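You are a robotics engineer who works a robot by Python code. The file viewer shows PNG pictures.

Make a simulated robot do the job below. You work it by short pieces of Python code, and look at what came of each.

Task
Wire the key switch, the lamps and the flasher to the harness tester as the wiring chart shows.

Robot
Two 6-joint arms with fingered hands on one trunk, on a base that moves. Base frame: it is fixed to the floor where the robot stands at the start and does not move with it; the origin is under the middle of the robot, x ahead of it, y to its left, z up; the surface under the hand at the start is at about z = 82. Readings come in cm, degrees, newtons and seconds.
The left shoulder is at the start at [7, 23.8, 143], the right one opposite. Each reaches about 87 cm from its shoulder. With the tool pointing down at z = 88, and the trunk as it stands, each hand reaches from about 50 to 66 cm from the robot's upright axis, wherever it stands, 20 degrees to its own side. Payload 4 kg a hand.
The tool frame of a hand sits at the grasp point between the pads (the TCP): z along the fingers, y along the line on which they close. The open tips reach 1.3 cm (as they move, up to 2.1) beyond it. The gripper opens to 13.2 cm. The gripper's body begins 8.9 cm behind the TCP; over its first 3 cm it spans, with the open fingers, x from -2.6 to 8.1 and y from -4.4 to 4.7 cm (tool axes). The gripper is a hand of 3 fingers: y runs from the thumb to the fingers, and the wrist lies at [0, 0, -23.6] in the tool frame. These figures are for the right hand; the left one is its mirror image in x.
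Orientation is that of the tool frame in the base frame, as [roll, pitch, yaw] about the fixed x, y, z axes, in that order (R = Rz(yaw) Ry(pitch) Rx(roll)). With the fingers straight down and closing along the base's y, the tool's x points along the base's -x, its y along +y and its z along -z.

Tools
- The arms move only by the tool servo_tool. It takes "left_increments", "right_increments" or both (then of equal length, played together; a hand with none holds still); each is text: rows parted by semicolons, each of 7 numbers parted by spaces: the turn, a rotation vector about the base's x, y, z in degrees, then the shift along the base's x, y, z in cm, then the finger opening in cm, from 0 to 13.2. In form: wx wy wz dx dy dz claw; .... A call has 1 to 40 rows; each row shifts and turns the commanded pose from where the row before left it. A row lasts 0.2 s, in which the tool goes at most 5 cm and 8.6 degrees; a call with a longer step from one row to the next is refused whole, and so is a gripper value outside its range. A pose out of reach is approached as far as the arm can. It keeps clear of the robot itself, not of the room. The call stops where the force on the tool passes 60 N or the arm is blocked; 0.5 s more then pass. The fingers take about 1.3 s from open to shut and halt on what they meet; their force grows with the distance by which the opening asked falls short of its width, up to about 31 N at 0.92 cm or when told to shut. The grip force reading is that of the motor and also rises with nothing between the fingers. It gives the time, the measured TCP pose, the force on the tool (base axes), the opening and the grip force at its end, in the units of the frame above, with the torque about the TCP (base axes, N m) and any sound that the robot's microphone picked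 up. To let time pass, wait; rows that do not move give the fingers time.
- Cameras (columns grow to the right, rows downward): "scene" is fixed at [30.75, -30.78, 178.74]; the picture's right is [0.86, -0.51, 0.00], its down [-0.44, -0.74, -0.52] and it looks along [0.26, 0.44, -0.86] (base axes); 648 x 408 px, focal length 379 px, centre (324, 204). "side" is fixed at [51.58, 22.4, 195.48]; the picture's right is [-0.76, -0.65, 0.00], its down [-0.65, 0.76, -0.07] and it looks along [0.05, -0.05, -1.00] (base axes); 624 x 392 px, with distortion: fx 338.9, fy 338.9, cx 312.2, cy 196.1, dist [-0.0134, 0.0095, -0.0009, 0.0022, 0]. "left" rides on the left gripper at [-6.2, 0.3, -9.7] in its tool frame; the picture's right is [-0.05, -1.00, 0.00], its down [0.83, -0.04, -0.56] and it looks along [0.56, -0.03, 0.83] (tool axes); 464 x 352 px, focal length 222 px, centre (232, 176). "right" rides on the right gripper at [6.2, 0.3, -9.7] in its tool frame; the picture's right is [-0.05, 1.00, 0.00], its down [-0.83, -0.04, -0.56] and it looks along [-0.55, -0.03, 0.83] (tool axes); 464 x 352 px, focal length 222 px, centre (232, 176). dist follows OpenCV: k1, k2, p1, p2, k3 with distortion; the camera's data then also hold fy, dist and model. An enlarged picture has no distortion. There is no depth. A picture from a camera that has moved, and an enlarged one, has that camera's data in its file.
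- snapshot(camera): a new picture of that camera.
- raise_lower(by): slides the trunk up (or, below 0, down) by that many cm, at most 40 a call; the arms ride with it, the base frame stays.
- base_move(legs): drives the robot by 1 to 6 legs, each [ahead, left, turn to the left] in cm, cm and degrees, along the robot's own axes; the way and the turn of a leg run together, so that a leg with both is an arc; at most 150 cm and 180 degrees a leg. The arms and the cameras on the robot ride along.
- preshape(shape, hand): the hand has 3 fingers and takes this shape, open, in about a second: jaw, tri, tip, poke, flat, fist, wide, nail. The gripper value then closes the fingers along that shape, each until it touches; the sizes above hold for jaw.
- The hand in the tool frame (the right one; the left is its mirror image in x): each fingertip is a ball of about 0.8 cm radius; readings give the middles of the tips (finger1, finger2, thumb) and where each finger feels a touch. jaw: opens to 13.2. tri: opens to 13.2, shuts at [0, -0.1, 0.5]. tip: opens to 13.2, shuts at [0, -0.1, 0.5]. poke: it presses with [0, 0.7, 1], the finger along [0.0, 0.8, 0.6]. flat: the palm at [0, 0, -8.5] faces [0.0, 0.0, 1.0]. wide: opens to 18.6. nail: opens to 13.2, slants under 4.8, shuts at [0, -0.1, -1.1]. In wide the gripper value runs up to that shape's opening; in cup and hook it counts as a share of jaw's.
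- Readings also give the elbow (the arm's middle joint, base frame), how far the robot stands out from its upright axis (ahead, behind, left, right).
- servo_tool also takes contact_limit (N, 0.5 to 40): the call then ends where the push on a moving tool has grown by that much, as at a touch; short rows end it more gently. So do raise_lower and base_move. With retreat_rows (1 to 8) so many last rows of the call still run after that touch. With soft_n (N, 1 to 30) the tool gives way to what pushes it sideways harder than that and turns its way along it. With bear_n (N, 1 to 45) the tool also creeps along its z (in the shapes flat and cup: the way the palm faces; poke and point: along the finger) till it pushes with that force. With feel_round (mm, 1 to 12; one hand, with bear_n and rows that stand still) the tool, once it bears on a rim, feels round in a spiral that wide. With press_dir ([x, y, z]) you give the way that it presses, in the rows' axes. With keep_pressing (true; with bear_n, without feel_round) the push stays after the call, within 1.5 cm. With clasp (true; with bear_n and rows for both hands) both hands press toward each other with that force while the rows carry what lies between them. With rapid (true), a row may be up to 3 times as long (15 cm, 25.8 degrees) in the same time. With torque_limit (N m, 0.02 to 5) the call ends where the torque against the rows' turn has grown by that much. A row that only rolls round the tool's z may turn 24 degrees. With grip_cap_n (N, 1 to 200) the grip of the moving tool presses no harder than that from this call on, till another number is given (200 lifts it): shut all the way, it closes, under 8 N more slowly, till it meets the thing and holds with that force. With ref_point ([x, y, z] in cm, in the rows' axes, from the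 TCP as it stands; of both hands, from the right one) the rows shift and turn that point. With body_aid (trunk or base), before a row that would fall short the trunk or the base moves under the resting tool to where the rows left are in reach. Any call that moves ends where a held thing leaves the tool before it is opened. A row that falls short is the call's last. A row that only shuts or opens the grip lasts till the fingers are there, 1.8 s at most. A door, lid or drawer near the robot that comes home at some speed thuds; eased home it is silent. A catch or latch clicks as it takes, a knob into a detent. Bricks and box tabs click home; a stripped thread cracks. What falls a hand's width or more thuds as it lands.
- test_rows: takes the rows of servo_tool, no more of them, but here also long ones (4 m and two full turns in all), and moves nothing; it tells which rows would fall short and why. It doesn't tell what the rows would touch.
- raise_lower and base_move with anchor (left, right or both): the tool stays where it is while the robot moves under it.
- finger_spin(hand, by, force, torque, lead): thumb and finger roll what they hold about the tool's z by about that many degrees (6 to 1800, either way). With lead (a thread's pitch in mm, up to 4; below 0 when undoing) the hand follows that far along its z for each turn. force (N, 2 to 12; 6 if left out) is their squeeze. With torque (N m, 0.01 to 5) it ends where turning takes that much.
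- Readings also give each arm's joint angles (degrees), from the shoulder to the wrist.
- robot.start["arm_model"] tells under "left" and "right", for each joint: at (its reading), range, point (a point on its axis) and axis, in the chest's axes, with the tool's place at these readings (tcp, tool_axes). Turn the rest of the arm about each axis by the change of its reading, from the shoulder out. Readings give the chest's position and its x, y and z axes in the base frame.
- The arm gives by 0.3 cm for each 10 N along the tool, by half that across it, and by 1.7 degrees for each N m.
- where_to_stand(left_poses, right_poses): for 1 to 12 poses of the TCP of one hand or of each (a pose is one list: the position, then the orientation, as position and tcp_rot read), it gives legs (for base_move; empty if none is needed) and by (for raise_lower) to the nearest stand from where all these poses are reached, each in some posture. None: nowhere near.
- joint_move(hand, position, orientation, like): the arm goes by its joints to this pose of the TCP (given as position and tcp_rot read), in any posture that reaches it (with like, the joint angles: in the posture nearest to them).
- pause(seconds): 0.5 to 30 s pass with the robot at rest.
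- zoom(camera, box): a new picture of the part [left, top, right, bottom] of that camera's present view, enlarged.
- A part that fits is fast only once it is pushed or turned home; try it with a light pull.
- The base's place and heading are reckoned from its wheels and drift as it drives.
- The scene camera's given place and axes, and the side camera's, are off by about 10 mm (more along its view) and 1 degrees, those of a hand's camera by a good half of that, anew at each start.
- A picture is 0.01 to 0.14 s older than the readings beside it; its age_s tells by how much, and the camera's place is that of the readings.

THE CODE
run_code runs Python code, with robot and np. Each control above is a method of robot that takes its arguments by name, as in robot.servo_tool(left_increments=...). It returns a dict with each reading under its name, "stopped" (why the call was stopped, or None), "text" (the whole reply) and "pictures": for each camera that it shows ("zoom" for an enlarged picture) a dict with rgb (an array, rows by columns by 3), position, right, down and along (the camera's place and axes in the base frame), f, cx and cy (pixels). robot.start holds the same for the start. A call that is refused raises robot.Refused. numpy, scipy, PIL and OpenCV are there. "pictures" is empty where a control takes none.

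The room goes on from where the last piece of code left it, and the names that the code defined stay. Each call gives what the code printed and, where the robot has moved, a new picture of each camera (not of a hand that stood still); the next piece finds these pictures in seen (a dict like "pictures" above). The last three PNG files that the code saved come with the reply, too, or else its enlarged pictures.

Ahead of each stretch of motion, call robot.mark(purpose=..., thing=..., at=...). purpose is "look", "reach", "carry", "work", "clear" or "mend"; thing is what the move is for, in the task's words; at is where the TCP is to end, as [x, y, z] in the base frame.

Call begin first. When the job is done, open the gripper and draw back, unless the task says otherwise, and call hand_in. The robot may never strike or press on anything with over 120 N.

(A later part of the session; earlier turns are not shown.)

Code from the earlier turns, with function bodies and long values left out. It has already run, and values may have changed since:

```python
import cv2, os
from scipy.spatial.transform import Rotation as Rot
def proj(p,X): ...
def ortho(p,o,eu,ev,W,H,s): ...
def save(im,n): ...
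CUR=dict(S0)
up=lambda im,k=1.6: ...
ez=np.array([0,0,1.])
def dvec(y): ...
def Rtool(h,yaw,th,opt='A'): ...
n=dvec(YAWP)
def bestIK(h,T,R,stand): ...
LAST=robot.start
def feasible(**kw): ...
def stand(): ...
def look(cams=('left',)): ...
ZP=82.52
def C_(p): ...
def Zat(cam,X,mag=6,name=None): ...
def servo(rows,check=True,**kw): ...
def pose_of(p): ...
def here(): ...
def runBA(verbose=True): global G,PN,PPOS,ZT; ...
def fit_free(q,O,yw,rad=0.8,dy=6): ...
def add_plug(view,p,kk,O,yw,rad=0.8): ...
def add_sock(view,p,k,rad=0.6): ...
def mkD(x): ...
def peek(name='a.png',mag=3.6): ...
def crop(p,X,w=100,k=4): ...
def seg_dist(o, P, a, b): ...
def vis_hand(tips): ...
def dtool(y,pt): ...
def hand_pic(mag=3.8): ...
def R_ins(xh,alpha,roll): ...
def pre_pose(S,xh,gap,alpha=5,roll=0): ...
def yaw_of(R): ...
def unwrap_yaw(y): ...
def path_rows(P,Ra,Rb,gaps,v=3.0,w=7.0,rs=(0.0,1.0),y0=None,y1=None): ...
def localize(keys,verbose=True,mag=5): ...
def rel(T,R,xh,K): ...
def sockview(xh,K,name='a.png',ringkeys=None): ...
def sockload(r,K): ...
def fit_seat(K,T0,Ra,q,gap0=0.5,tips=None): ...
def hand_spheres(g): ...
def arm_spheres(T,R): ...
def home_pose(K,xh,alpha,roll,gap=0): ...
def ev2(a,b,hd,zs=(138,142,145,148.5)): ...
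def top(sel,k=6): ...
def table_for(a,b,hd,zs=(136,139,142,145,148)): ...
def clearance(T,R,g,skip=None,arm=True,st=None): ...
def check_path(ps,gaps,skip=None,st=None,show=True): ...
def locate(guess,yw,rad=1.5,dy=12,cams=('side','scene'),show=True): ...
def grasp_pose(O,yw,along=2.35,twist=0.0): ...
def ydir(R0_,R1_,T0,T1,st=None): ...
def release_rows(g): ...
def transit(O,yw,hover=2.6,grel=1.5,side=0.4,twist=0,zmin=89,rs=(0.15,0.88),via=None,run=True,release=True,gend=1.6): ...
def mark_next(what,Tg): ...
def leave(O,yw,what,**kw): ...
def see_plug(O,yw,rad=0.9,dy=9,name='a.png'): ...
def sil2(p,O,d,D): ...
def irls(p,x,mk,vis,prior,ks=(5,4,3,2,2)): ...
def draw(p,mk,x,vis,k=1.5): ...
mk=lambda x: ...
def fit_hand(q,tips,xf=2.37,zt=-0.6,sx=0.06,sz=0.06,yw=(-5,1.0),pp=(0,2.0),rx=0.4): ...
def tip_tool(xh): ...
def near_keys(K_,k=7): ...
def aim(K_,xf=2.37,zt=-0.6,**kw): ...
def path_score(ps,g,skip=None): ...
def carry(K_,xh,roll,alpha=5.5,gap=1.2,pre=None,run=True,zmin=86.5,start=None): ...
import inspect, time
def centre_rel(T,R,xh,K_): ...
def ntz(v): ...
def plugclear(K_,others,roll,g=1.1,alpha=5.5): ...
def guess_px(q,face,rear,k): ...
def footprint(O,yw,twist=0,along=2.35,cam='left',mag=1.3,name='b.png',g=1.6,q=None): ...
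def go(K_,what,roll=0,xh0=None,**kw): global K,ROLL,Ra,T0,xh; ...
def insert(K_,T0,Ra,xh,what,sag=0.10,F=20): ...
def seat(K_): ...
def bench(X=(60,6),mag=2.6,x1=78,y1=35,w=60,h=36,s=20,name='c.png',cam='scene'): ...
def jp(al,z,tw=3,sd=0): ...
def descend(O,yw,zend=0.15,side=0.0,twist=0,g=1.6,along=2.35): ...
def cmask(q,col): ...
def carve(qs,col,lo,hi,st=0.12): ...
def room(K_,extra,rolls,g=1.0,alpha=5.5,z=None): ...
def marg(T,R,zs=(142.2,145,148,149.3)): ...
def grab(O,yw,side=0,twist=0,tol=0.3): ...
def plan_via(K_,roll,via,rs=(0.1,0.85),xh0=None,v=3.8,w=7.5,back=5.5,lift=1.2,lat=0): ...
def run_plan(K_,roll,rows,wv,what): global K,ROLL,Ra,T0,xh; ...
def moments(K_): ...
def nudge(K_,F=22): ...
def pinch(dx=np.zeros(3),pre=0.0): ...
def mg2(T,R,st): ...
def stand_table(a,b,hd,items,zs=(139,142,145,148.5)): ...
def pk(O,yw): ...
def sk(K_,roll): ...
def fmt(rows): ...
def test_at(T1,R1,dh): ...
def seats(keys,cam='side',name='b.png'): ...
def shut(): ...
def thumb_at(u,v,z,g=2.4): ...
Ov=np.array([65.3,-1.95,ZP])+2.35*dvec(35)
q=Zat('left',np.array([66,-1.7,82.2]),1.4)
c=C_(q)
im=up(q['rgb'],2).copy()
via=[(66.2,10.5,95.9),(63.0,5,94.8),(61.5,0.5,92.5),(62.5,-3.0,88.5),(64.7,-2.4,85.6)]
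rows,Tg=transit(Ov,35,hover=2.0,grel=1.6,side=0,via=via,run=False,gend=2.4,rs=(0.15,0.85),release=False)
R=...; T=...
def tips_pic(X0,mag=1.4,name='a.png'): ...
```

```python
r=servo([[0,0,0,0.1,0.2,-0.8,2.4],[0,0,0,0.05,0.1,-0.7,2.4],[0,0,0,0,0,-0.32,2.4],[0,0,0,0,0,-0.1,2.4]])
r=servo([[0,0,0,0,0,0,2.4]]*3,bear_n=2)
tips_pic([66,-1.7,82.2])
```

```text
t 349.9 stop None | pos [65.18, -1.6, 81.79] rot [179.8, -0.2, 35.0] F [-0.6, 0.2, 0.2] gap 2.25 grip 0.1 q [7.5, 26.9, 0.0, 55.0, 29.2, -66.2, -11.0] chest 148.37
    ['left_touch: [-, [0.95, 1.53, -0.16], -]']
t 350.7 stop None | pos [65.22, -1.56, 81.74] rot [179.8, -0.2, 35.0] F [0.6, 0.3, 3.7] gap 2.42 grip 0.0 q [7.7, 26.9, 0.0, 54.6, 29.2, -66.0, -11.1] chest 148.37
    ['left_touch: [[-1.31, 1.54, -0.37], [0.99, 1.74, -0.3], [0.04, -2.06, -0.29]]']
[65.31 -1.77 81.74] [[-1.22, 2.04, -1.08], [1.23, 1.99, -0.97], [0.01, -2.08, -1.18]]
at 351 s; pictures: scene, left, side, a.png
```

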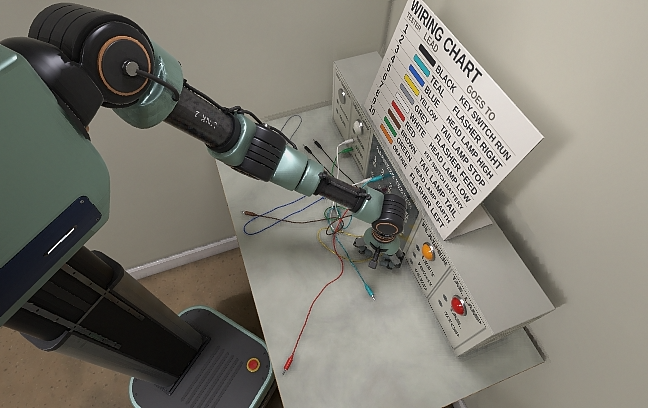

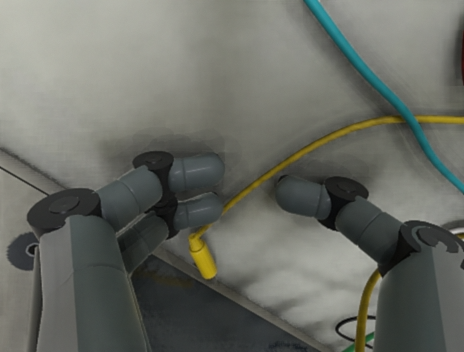

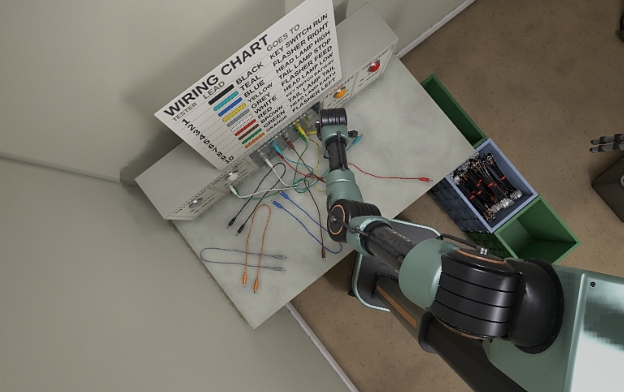

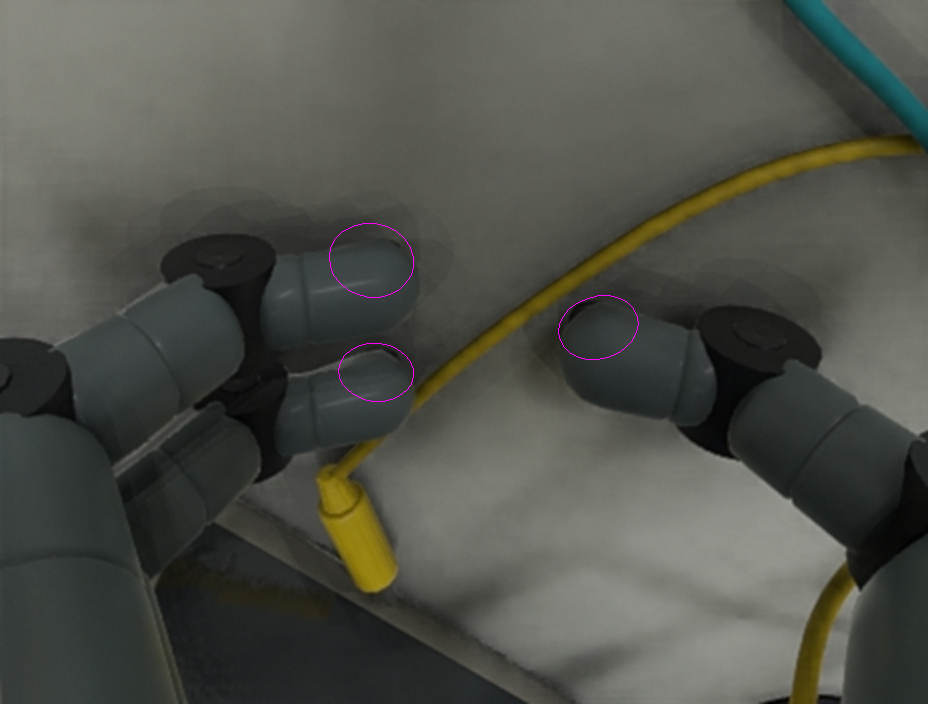

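```python
robot.mark(purpose='work',thing='yellow lead: draw its plug away from the panel',at=[61.3,-3.6,81.8])
r=servo([[0,0,0,0,0,0.14,2.4],[0,0,0,0,0,0,0],[0,0,7,-0.15,0,0,0],[0,0,7,-0.3,-0.1,0,0],[0,0,6,-0.6,-0.25,0,0],[0,0,0,-0.8,-0.3,0,0]],grip_cap_n=12)
tips_pic([65,-1.7,82.2])
```

```text
t 352.4 stop None | pos [63.15, -2.24, 81.72] rot [179.8, 0.1, 55.1] F [0.2, 0.3, 4.4] gap 0.01 grip 2.2 q [5.1, 25.6, 0.0, 59.5, 27.9, -67.3, 11.9] chest 148.38
    ['left_touch: [[-1.03, 0.12, -0.51], [1.12, 0.26, -0.22], [-0.04, -0.63, -0.36]]']
[63.24 -2.31 81.69] [[-1.13, 0.18, -1.08], [1.21, 0.34, -1.02], [0.01, -0.83, -1.16]]
at 353 s; pictures: scene, left, side, a.png
```

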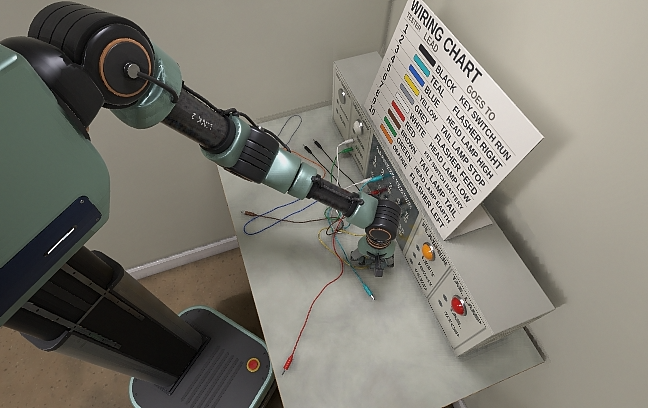

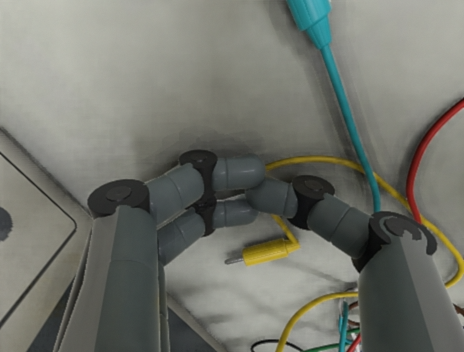

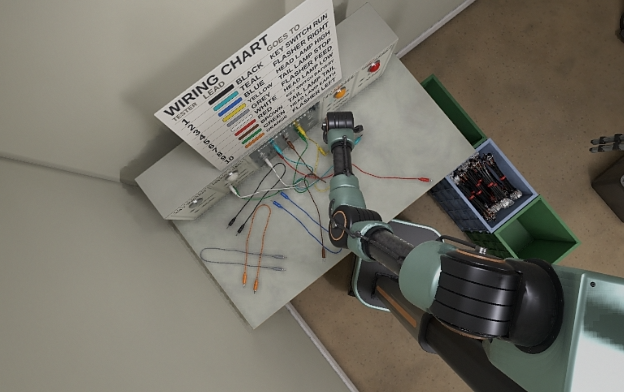

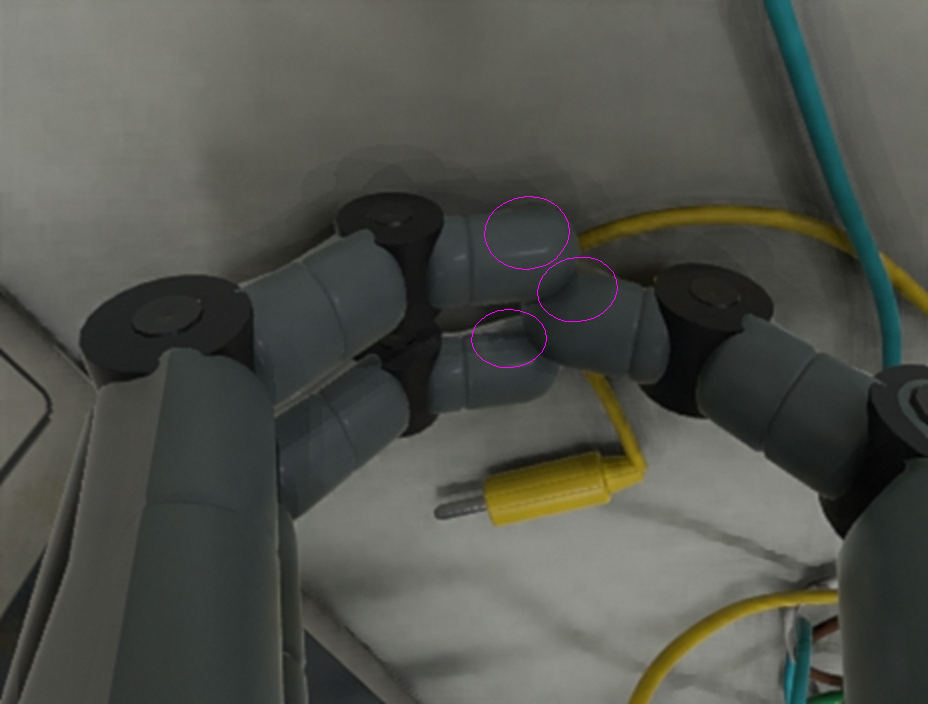

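```python
look(); q=Zat('left',np.array([65,0,82.2]),1.0); 
q=Zat('left',np.array([65,-1.7,82.2]),1.4)
Og,yg=guess_px(q,(490,500),(605,477),2); print(Og,yg)
O,yw=see_plug(Og,yg,rad=1.0,dy=12)
print('tail',O-3.4*dvec(yw), 'hand',here()[0])
q=CUR['left']; im=ortho(C_(q),[74,12,82.3],[0,-1,0],[-1,0,0],26*30,20*30,30).copy(); save(im,'b.png')
```

```text
[66.74  2.05 82.49] 345.1109963957918
   seen [65.91  2.19 82.49] 350.0 7.2 0.69 in tool [ 5.21 -0.37 -0.85] TCP z cam/read 81.67 81.72
tail [62.56  2.79 82.49] hand [63.24 -2.31 81.67]
at 354 s; pictures: a.png, b.png
```

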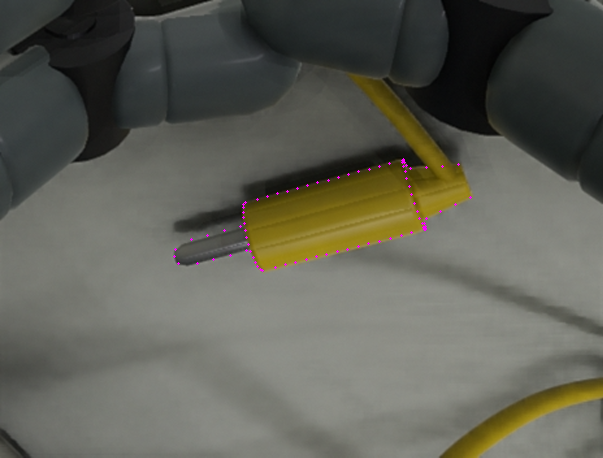

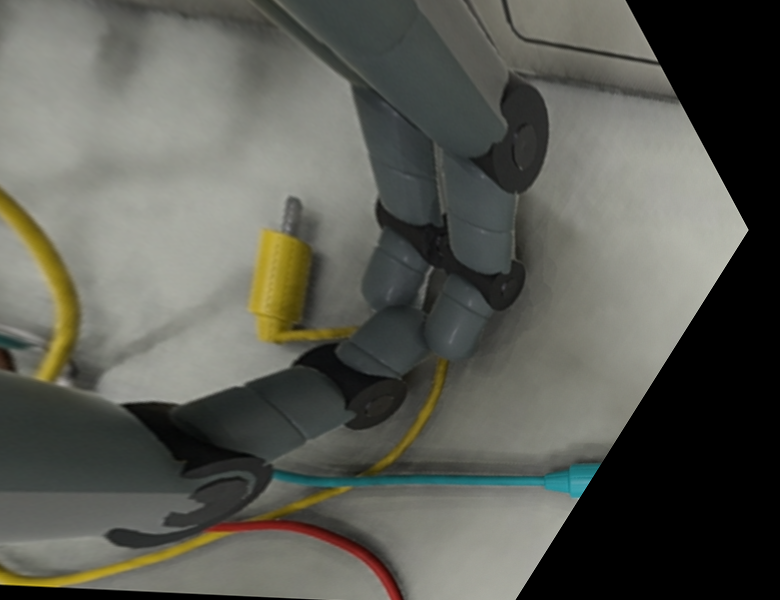

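```python
T,R=here(); P=[T,T+[-0.15,-1.5,0.14],T+[-0.7,-3.4,0.16],np.r_[61.9,-7.2,T[2]+0.16]]
rows,ps=path_rows(P,R,Rtool('left',22,0),0,v=1.6,w=6.5,rs=(0.2,1.0))
print(len(rows))
robot.mark(purpose='work',thing='yellow lead: draw its plug onto free bench',at=[61.9,-7.2,81.8])
r=servo(rows); time.sleep(0.4)
look(); q=CUR['left']; im=ortho(C_(q),[74,8,82.3],[0,-1,0],[-1,0,0],26*30,20*30,30).copy(); save(im,'b.png')
```

```text
9
t 355.8 stop None | pos [62.05, -7.14, 81.86] rot [179.9, -0.2, 21.7] F [-0.5, -0.3, 0.1] gap 0.01 grip 11.5 q [11.3, 20.6, 0.0, 55.4, 21.5, -68.7, -20.0] chest 148.37
at 357 s; pictures: scene, left, side, b.png
```

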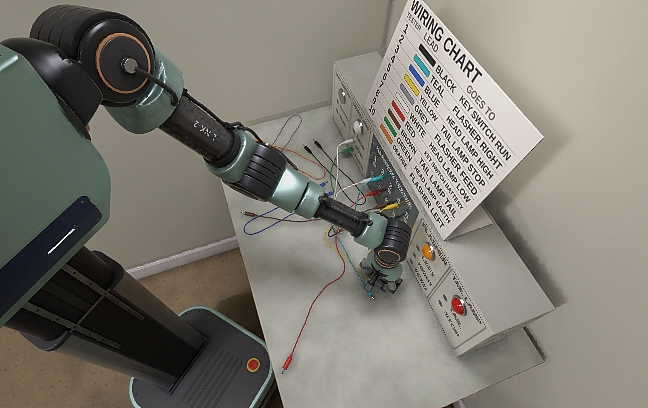

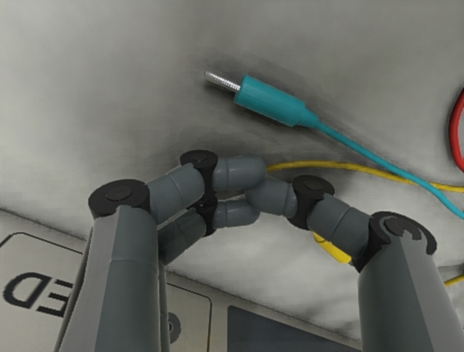

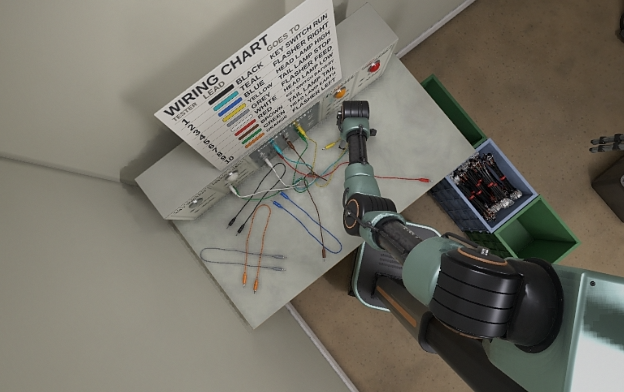

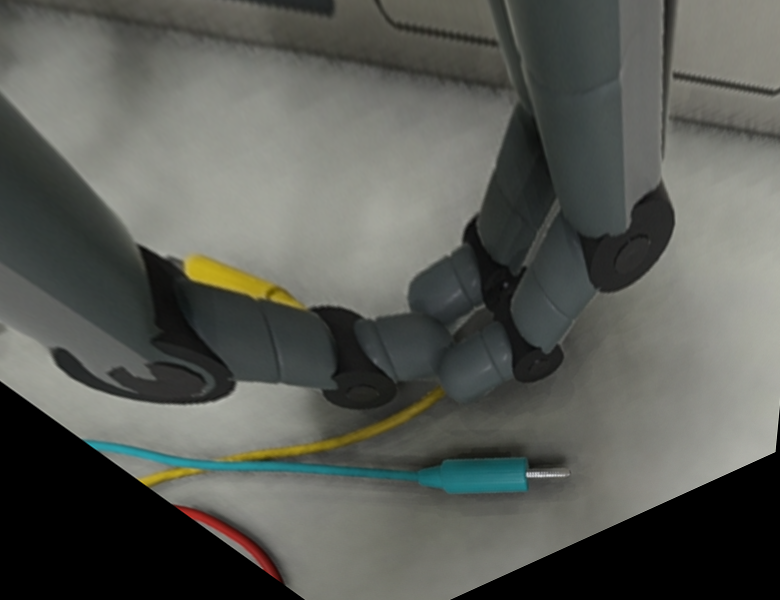

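```python
O,yw=locate(np.array([64.8,1.2,ZP]),70,rad=1.5,dy=15,cams=('side',))
q=Zat('side',O,5)
footprint(O,yw,0,q=q,name='b.png')
T,R=grasp_pose(O,yw); print(T,{k:round(float(v),1) for k,v in clearance(T,R,1.6).items()},marg(T,R))
S=hand_spheres(1.6); X=T+S[:,:3]@R.T
leg=np.array([[69.3,3.8,95],[67.2,3.5,92],[66.5,3.1,90.5],[65.9,2.9,89],[65.3,3.4,86.5],[64.2,4.6,84.5],[62.7,7,83]])
for p in leg: print(p,(np.linalg.norm(X-p,axis=1)-S[:,3]).min().round(1))
```

```text
locate side [64.39  0.61 82.49] 68.2 6.6 0.29
[63.52 -1.57 81.64] {'panel': 1.9, 'chart': 3.5, 'wall': 36.8, 'table': 0.0, 'lamp': 6.8, 'plugs': 4.9, 'ik': 37.6} [38, 43, 39, 34]
[69.3  3.8 95. ] 4.7
[67.2  3.5 92. ] 3.5
[66.5  3.1 90.5] 3.4
[65.9  2.9 89. ] 3.9
[65.3  3.4 86.5] 5.1
[64.2  4.6 84.5] 5.3
[62.7  7.  83. ] 6.7
at 357 s; pictures: l.png, b.png
```

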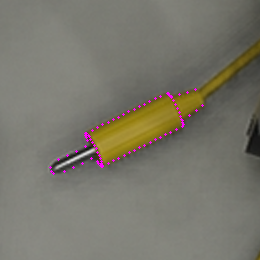

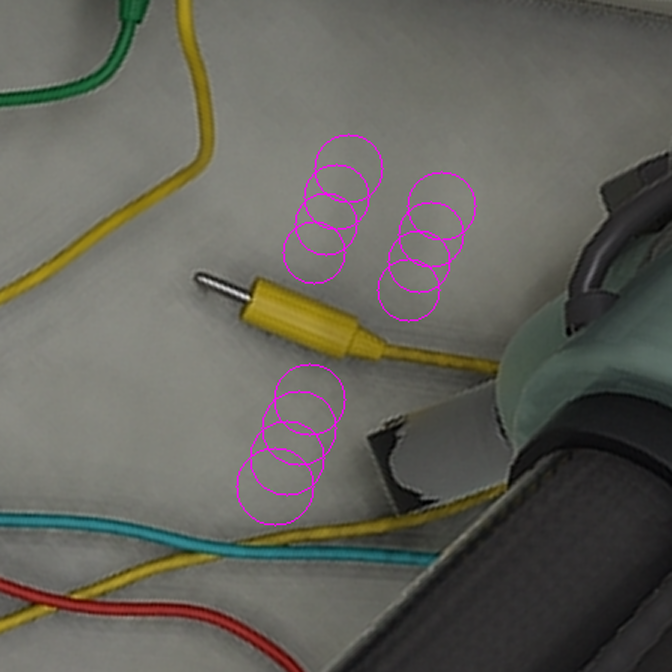

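```python
T,R=here(); Tg,Rg_=grasp_pose(O,yw); Th=Tg+2.3*ez
P=[T,T+[0,0,1.0],T+0.25*(Th-T)*[1,1,0]+[0,0,2.2],Th]
rows,ps=path_rows(P,R,Rg_,lambda u:2.0 if u<0.4 else 1.6,v=2.6,w=7.8,rs=(0.2,1.0))
rows=[[0,0,0,0,0,0,1.0],[0,0,0,0,0,0,2.0]]+rows
robot.mark(purpose='reach',thing='yellow lead plug',at=[round(float(v),1) for v in Tg])
r=servo(rows); time.sleep(0.5)
O,yw=see_plug(O,yw,rad=1.5,dy=20); footprint(O,yw,0)
```

```text
t 360.4 stop None | pos [63.33, -1.6, 83.98] rot [180.0, -0.4, 67.8] F [0.0, -0.3, 0.1] gap 1.57 grip 0.0 q [2.0, 28.0, 0.0, 66.5, 29.3, -71.4, 27.2] chest 148.37
   seen [65.09 -0.55 82.49] 88.0 4.5 0.15 in tool [1.55 1.2  1.52] TCP z cam/read 84.0 83.98
at 363 s; pictures: scene, left, side, a.png, b.png
```

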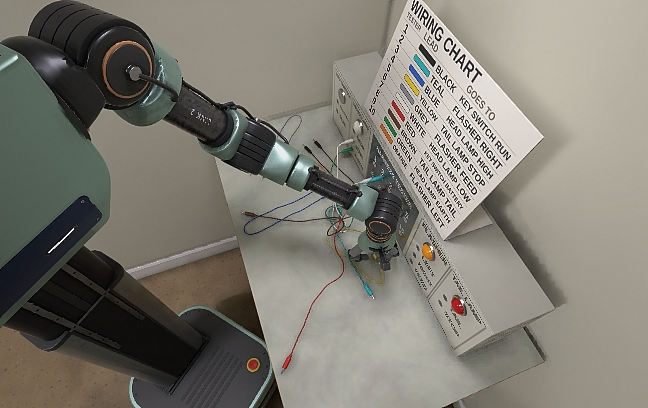

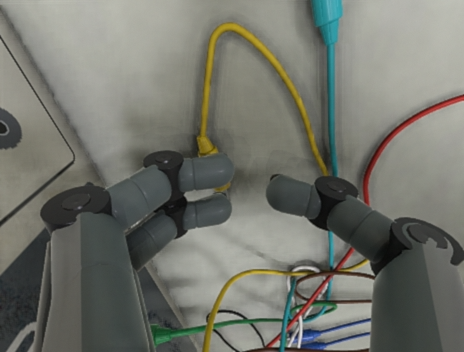

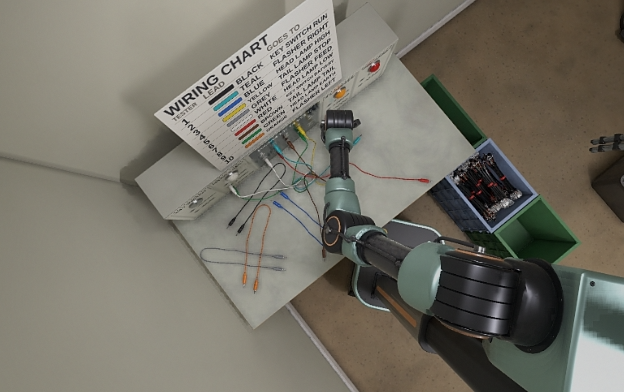

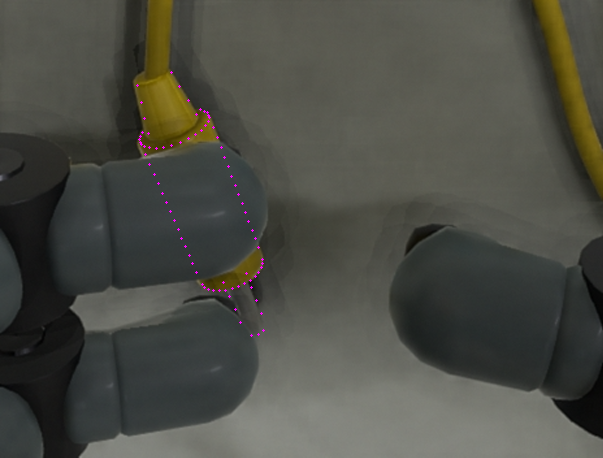

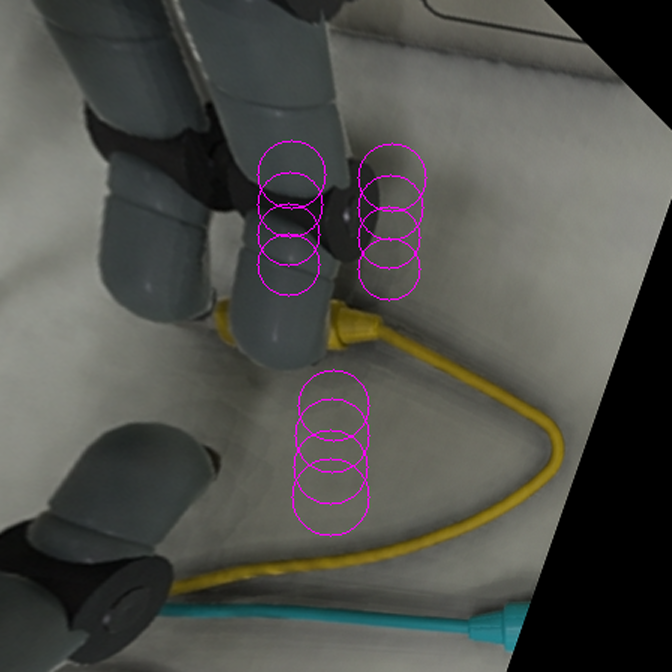

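```python
for tw in (0,-8,-12,8,12):
    T,R=grasp_pose(O,yw,twist=tw); print(tw,T.round(2),{k:round(float(v),2) for k,v in clearance(T,R,1.6).items()})
S=hand_spheres(1.6); T,R=grasp_pose(O,yw); X=T+S[:,:3]@R.T; d=71.52-X@n-S[:,3]; i=np.argsort(np.where(X[:,2]<100.5,d,9))[:5]; print(S[i].round(1),d[i].round(2))
```

```text
0 [65.01 -2.89 81.64] {'panel': 0.22, 'chart': 1.88, 'wall': 38.89, 'table': 0.02, 'lamp': 4.91, 'plugs': 4.58, 'ik': 31.14}
-8 [65.01 -2.89 81.64] {'panel': 0.33, 'chart': 1.88, 'wall': 38.89, 'table': 0.02, 'lamp': 4.91, 'plugs': 4.99, 'ik': 31.14}
-12 [65.01 -2.89 81.64] {'panel': 0.27, 'chart': 1.88, 'wall': 38.89, 'table': 0.02, 'lamp': 4.91, 'plugs': 5.08, 'ik': 31.14}
8 [65.01 -2.89 81.64] {'panel': 0.23, 'chart': 1.88, 'wall': 38.89, 'table': 0.02, 'lamp': 4.34, 'plugs': 3.94, 'ik': 31.14}
12 [65.01 -2.89 81.64] {'panel': 0.27, 'chart': 1.88, 'wall': 38.89, 'table': 0.02, 'lamp': 4.05, 'plugs': 3.63, 'ik': 31.14}
[[-1.2  5.8 -4.7  1. ]
 [ 1.2  5.8 -4.7  1. ]
 [-1.2  5.1 -3.7  0.9]
 [-1.2  4.9 -6.2  1. ]
 [ 1.2  5.1 -3.7  0.9]] [0.22 0.56 0.9  1.01 1.24]
at 363 s; pictures: none, as the robot has not moved
```

```python
LIFT=np.array([-0.8,0,0])
ok=grab(O,yw,side=0.15,twist=-6); print(ok); LIFT=np.zeros(3)
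```

```text
t 365.6 stop None | pos [64.93, -3.0, 81.81] rot [-179.9, 0.2, 81.8] F [-0.3, -0.4, -0.6] gap 1.57 grip 0.0 q [9.2, 25.9, 0.0, 54.0, 28.1, -66.7, 36.1] chest 148.37
   seen [65.11 -0.62 82.49] 88.2 6.2 0.77 in tool [ 2.38 -0.05 -0.63] TCP z cam/read 81.87 81.81
t 366.4 stop None | pos [64.77, -2.96, 81.59] rot [180.0, 0.2, 81.8] F [-0.9, -0.5, 3.0] gap 1.6 grip 0.2 q [9.7, 25.7, 0.0, 52.9, 28.1, -66.1, 35.7] chest 148.52
    ['left_touch: [[-1.05, 1.52, -0.38], [1.24, 1.45, -0.29], [0.0, -1.61, -0.39]]']
t 368.6 stop None | pos [64.04, -2.96, 84.01] rot [180.0, 0.1, 81.8] F [0.2, -0.3, 0.1] gap 0.24 grip 28.2 q [5.1, 27.2, 0.0, 63.2, 28.8, -71.2, 39.8] chest 148.44
    ['left_touch: [[-0.85, 0.35, -0.8], [0.99, 0.37, -0.92], [0.27, -0.57, -0.85]]']
   tips [[-1.22, 0.83, -1.12], [1.21, 0.91, -1.07], [-0.03, -0.91, -1.25]]
True
at 369 s; pictures: scene, left, side, a.png
```

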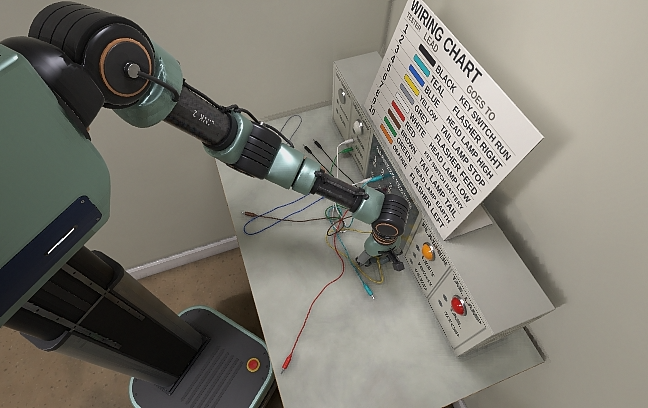

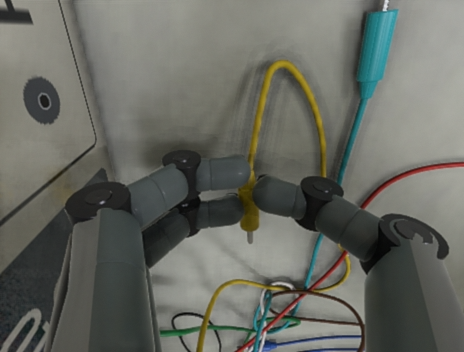

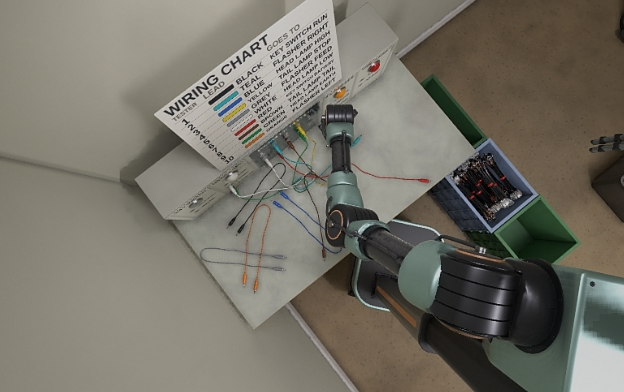

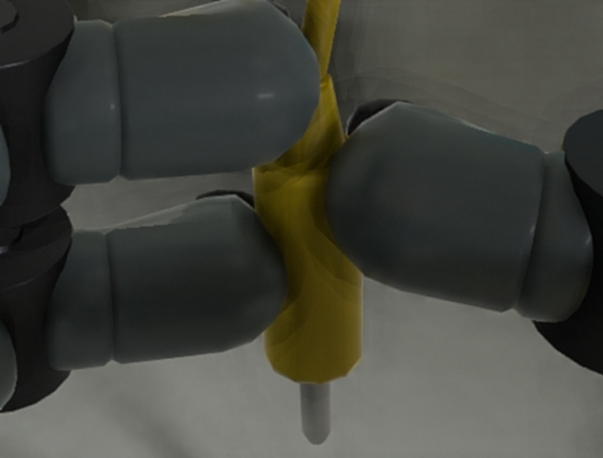

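```python
room('STOP',[],(-21,-15,-10))
for rs in ((0.0,0.7),(0.0,0.55)):
    rows,ps,wv=plan_via('STOP',-21,[(62.8,-6.5,85.6),(61.3,-11.5,87.3)],rs=rs,back=4.0,lift=0.3,lat=2.5)
print(feasible(left_increments=fmt(rows))[0]); print(np.array([p[0] for p in ps]).round(1))
```

```text
STOP [] roll -21 {'panel': 0.54, 'chart': 0.76, 'table': 6.15, 'lamp': 0.13, 'plugs': 15.92} [46, 39, 31]
STOP [] roll -15 {'panel': 0.54, 'chart': 0.87, 'table': 6.54, 'lamp': -0.13, 'plugs': 17.52} [42, 37, 29]
STOP [] roll -10 {'panel': 0.54, 'chart': 0.93, 'table': 6.86, 'lamp': -0.3, 'plugs': 17.66} [38, 35, 26]
   path 18 rows {'panel': 1.7, 'chart': 3.1, 'wall': 36.4, 'table': 2.5, 'lamp': 2.5, 'plugs': 5.6, 'ik': 36.4, 'jump': 9}
   path 18 rows {'panel': 1.7, 'chart': 3.1, 'wall': 34.6, 'table': 2.5, 'lamp': 2.5, 'plugs': 5.5, 'ik': 36.4, 'jump': 9}
True
[[ 64.1  -2.9  84. ]
 [ 64.   -3.1  84.1]
 [ 63.7  -3.8  84.5]
 [ 63.4  -4.7  84.8]
 [ 63.2  -5.4  85.2]
 [ 62.9  -6.1  85.4]
 [ 62.7  -6.8  85.7]
 [ 62.5  -7.4  85.9]
 [ 62.3  -8.   86.2]
 [ 62.1  -8.6  86.4]
 [ 61.9  -9.3  86.6]
 [ 61.7 -10.   86.8]
 [ 61.5 -10.7  87.1]
 [ 61.3 -11.6  87.3]
 [ 61.1 -12.7  87.7]
 [ 60.6 -15.6  88.5]
 [ 61.4 -19.1  88.5]
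 [ 63.3 -20.3  88.4]
 [ 64.  -20.5  88.4]]
at 369 s; pictures: scene, side
```

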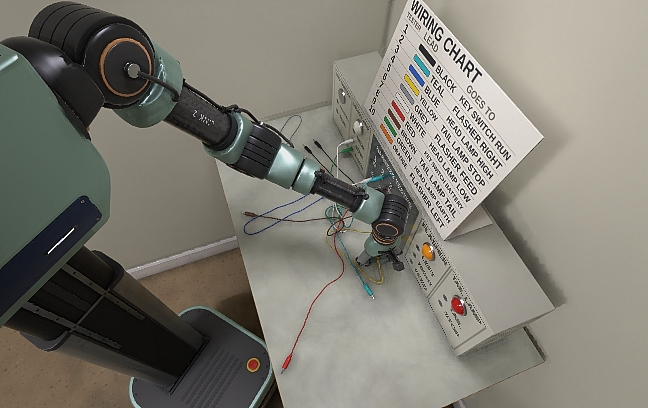

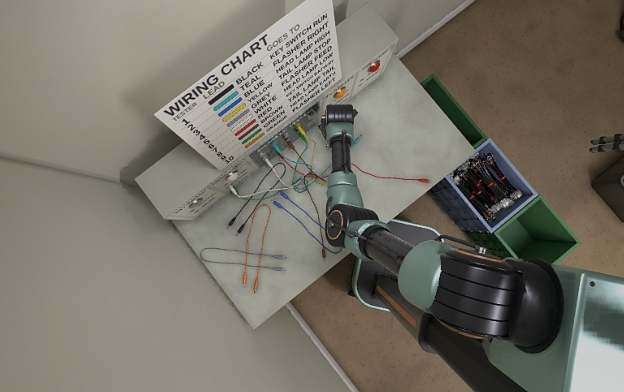

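```python
rows,ps,wv=plan_via('STOP',-21,[(62.8,-6.5,85.6),(61.3,-11.5,87.3)],rs=(0,0.75),v=2.4,back=4.0,lift=0.3,lat=2.5)
Y=np.array([p[0][1] for p in ps[1:]]); i=int(np.argmax(Y<-16.0))+1; print(i,len(rows),Y.round(1))
K,ROLL='STOP',-21
robot.mark(purpose='carry',thing='yellow lead plug to tail lamp STOP',at=[round(float(v),1) for v in ps[-1][0]])
r=servo(rows[:i]); rest=rows[i:]
bench((61,2),2.6,x1=76,y1=24,w=46,h=28,s=26,name='c.png',cam='side')
q=Zat('scene',np.array([60,5,85.]),2.8); save(up(q['rgb'],2),'b.png')
```

```text
path 18 rows {'panel': 1.7, 'chart': 3.1, 'wall': 36.7, 'table': 2.6, 'lamp': 2.5, 'plugs': 5.6, 'ik': 36.4, 'jump': 9}
14 18 [ -3.2  -4.1  -5.3  -6.3  -7.3  -8.1  -9.   -9.8 -10.7 -11.6 -12.5 -13.6 -14.7 -16.1 -18.1 -19.8 -20.4 -20.5]
t 372.1 stop None | pos [60.42, -16.22, 88.52] rot [160.0, -6.4, -8.7] F [0.6, 0.3, -0.9] gap 0.25 grip 27.9 q [4.2, 21.3, 0.0, 74.8, 32.0, -61.5, -48.3] chest 148.44
    ['left_touch: [[-0.91, 0.36, -0.72], [1.0, 0.33, -0.9], [0.21, -0.53, -0.89]]']
at 372 s; pictures: scene, left, side, c.png, b.png
```

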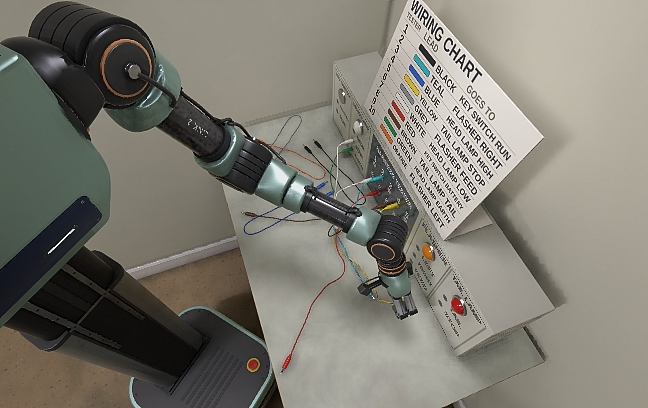

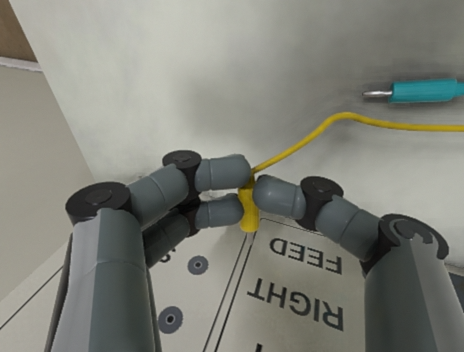

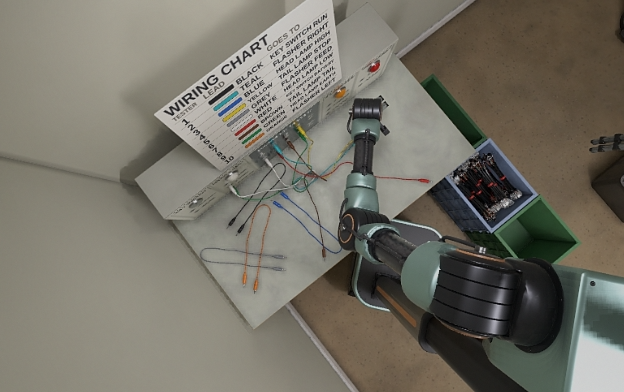

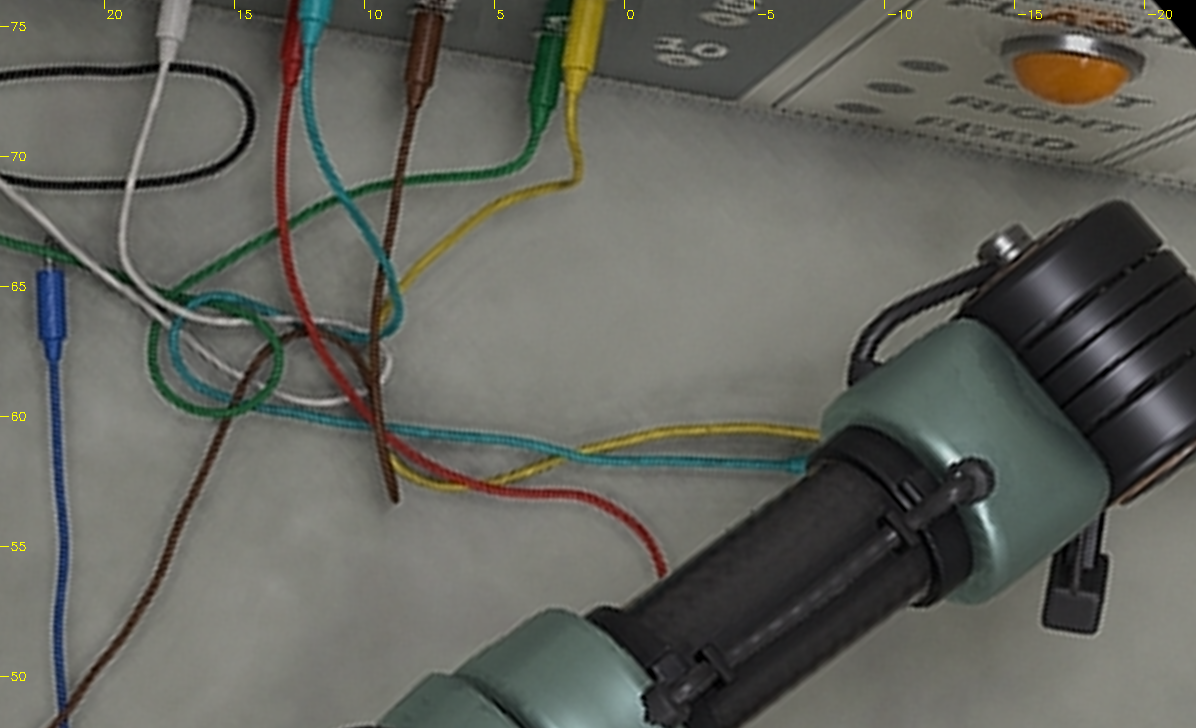

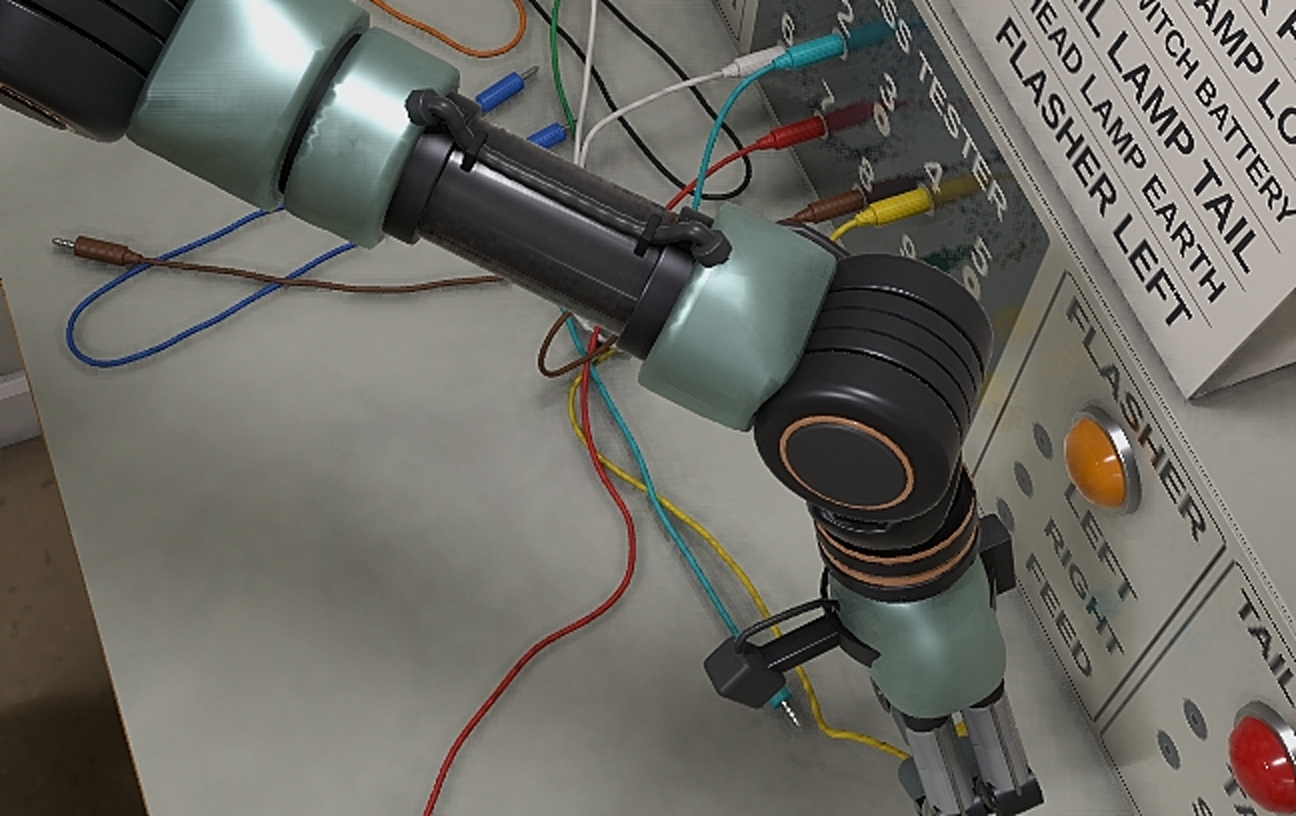

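```python
r=servo(rest,contact_limit=4); time.sleep(0.6); T0,Ra,xh=aim('STOP')
bench((61,2),2.6,x1=76,y1=24,w=46,h=28,s=26,name='c.png',cam='side')
```

```text
t 374.9 stop None | pos [64.02, -20.4, 88.09] rot [159.6, -6.3, -12.4] F [0.2, -0.3, 0.0] gap 0.21 grip 28.2 q [17.0, 19.7, 0.0, 57.7, 33.7, -59.5, -59.0] chest 148.44
    ['left_touch: [[-0.87, 0.37, -0.69], [1.05, 0.42, -0.91], [0.23, -0.41, -0.87]]']
rings ['STOP', 'TAIL'] corr [ 0.    0.01 -0.03 -0.04 -0.23 -0.03] res 0.2
   in hand [ 2.48 -0.23 -0.9  -5.9  -4.35] (25, {0: 0.0, 1: -0.1, 2: -0.3, 3: -0.5, 4: -0.5, 6: 0.1, 7: -0.0}) tip rel [-1.04  0.09 -0.14]
at 375 s; pictures: scene, left, side, a.png, c.png
```

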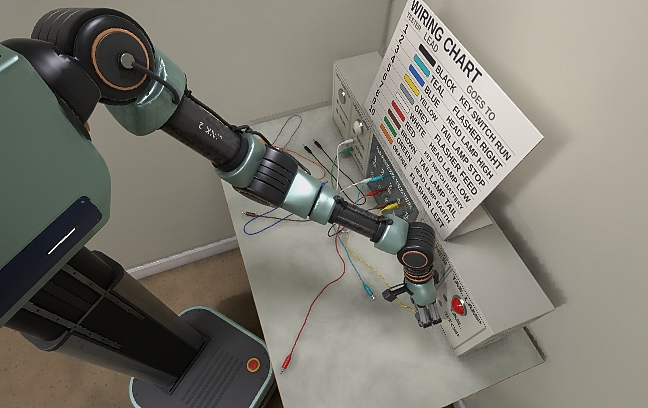

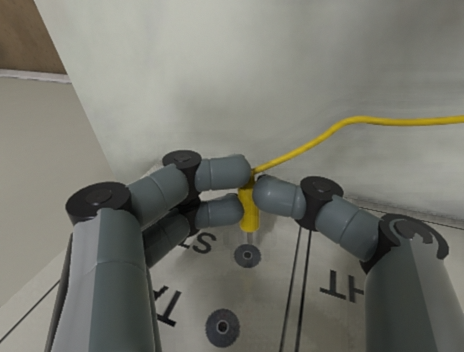

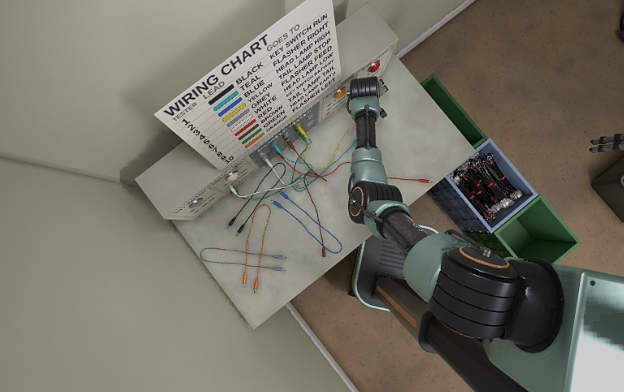

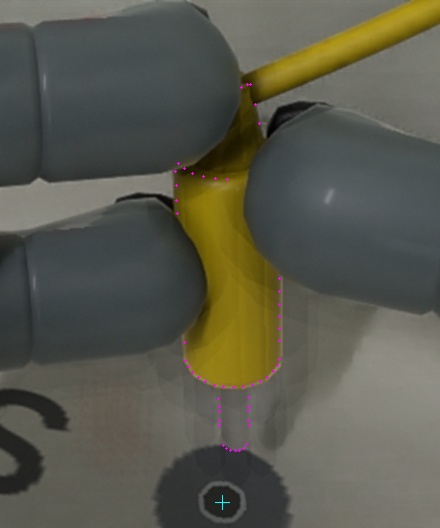

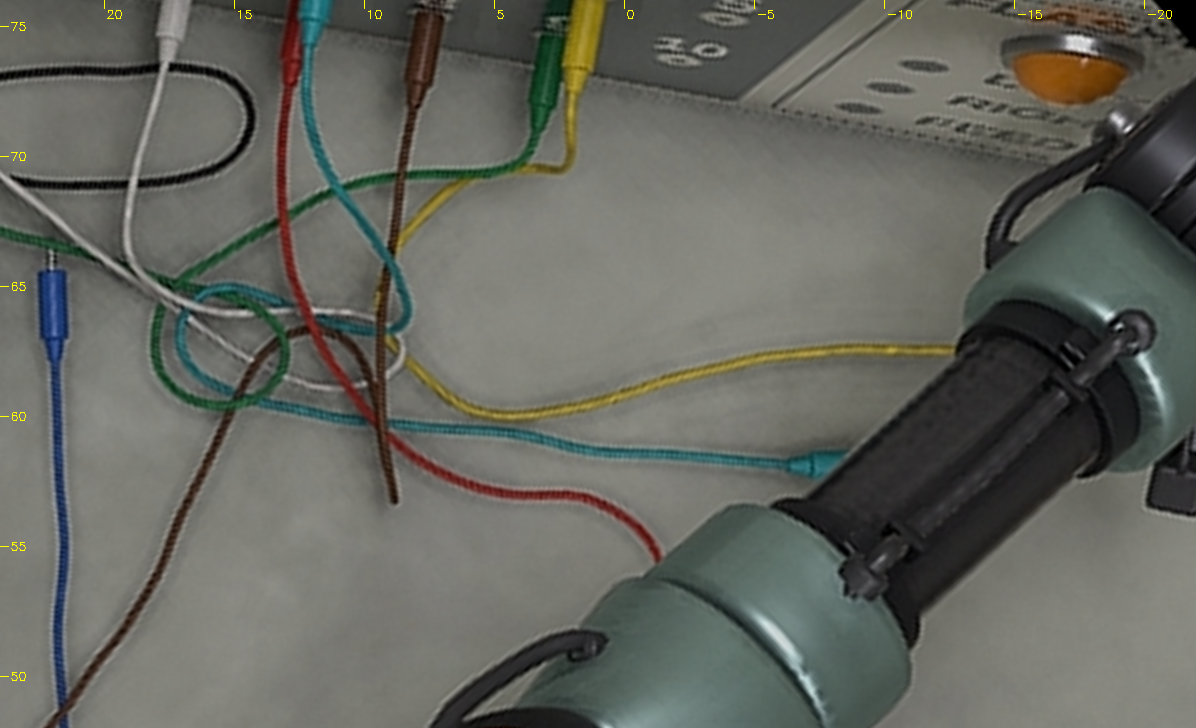

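```python
ok=insert(K,T0,Ra,xh,'yellow lead plug into tail lamp STOP',sag=0.33,F=22); print(ok)
```

```text
tip [-1.04  0.09 -0.14] centre [-4.88 -0.25 -0.7 ] lateral after entry [0.   0.35 0.89]
t 376.6 stop stopped in row 3 (left hand): the force on the tool changed by as much as was asked; the commanded pose now lies on the row's line, as far along as the tool got | pos [65.31, -20.74, 88.4] rot [159.6, -6.4, -12.4] F [-0.8, 0.2, -0.8] gap 0.17 grip 28.1 q [19.4, 20.2, 0.0, 54.4, 34.4, -59.0, -60.6] chest 148.44
    ['left_touch: [[-0.92, 0.29, -0.77], [0.96, 0.41, -0.85], [0.21, -0.55, -0.83]]', "stopped in row 3 (left hand): the force on the tool changed by as much as was asked; the commanded pose now lies on the row's line, as far along as the tool got"]
   load n,t,z [-0.8  0.1 -0.8]  moment at socket n,t,z [ 0.01  0.05 -0.01]
   depth 0.29 moved t,z -0.1 0.31
t 378.3 stop None | pos [66.44, -20.81, 88.89] rot [159.7, -5.8, -12.5] F [-17.1, 4.8, -1.3] gap 0.06 grip 28.1 q [23.2, 21.0, 0.0, 48.6, 36.1, -58.9, -63.6] chest 148.38
    ['left_touch: [[-0.84, 0.28, -0.71], [1.09, 0.29, -0.69], [0.23, -0.52, -0.64]]', 'heard: snap']
   load n,t,z [-17.7   1.7  -1.3]  moment at socket n,t,z [ 0.01  0.04 -0.06]
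   depth 1.41 moved t,z 0.03 0.8
True
at 378 s; pictures: scene, left, side
```

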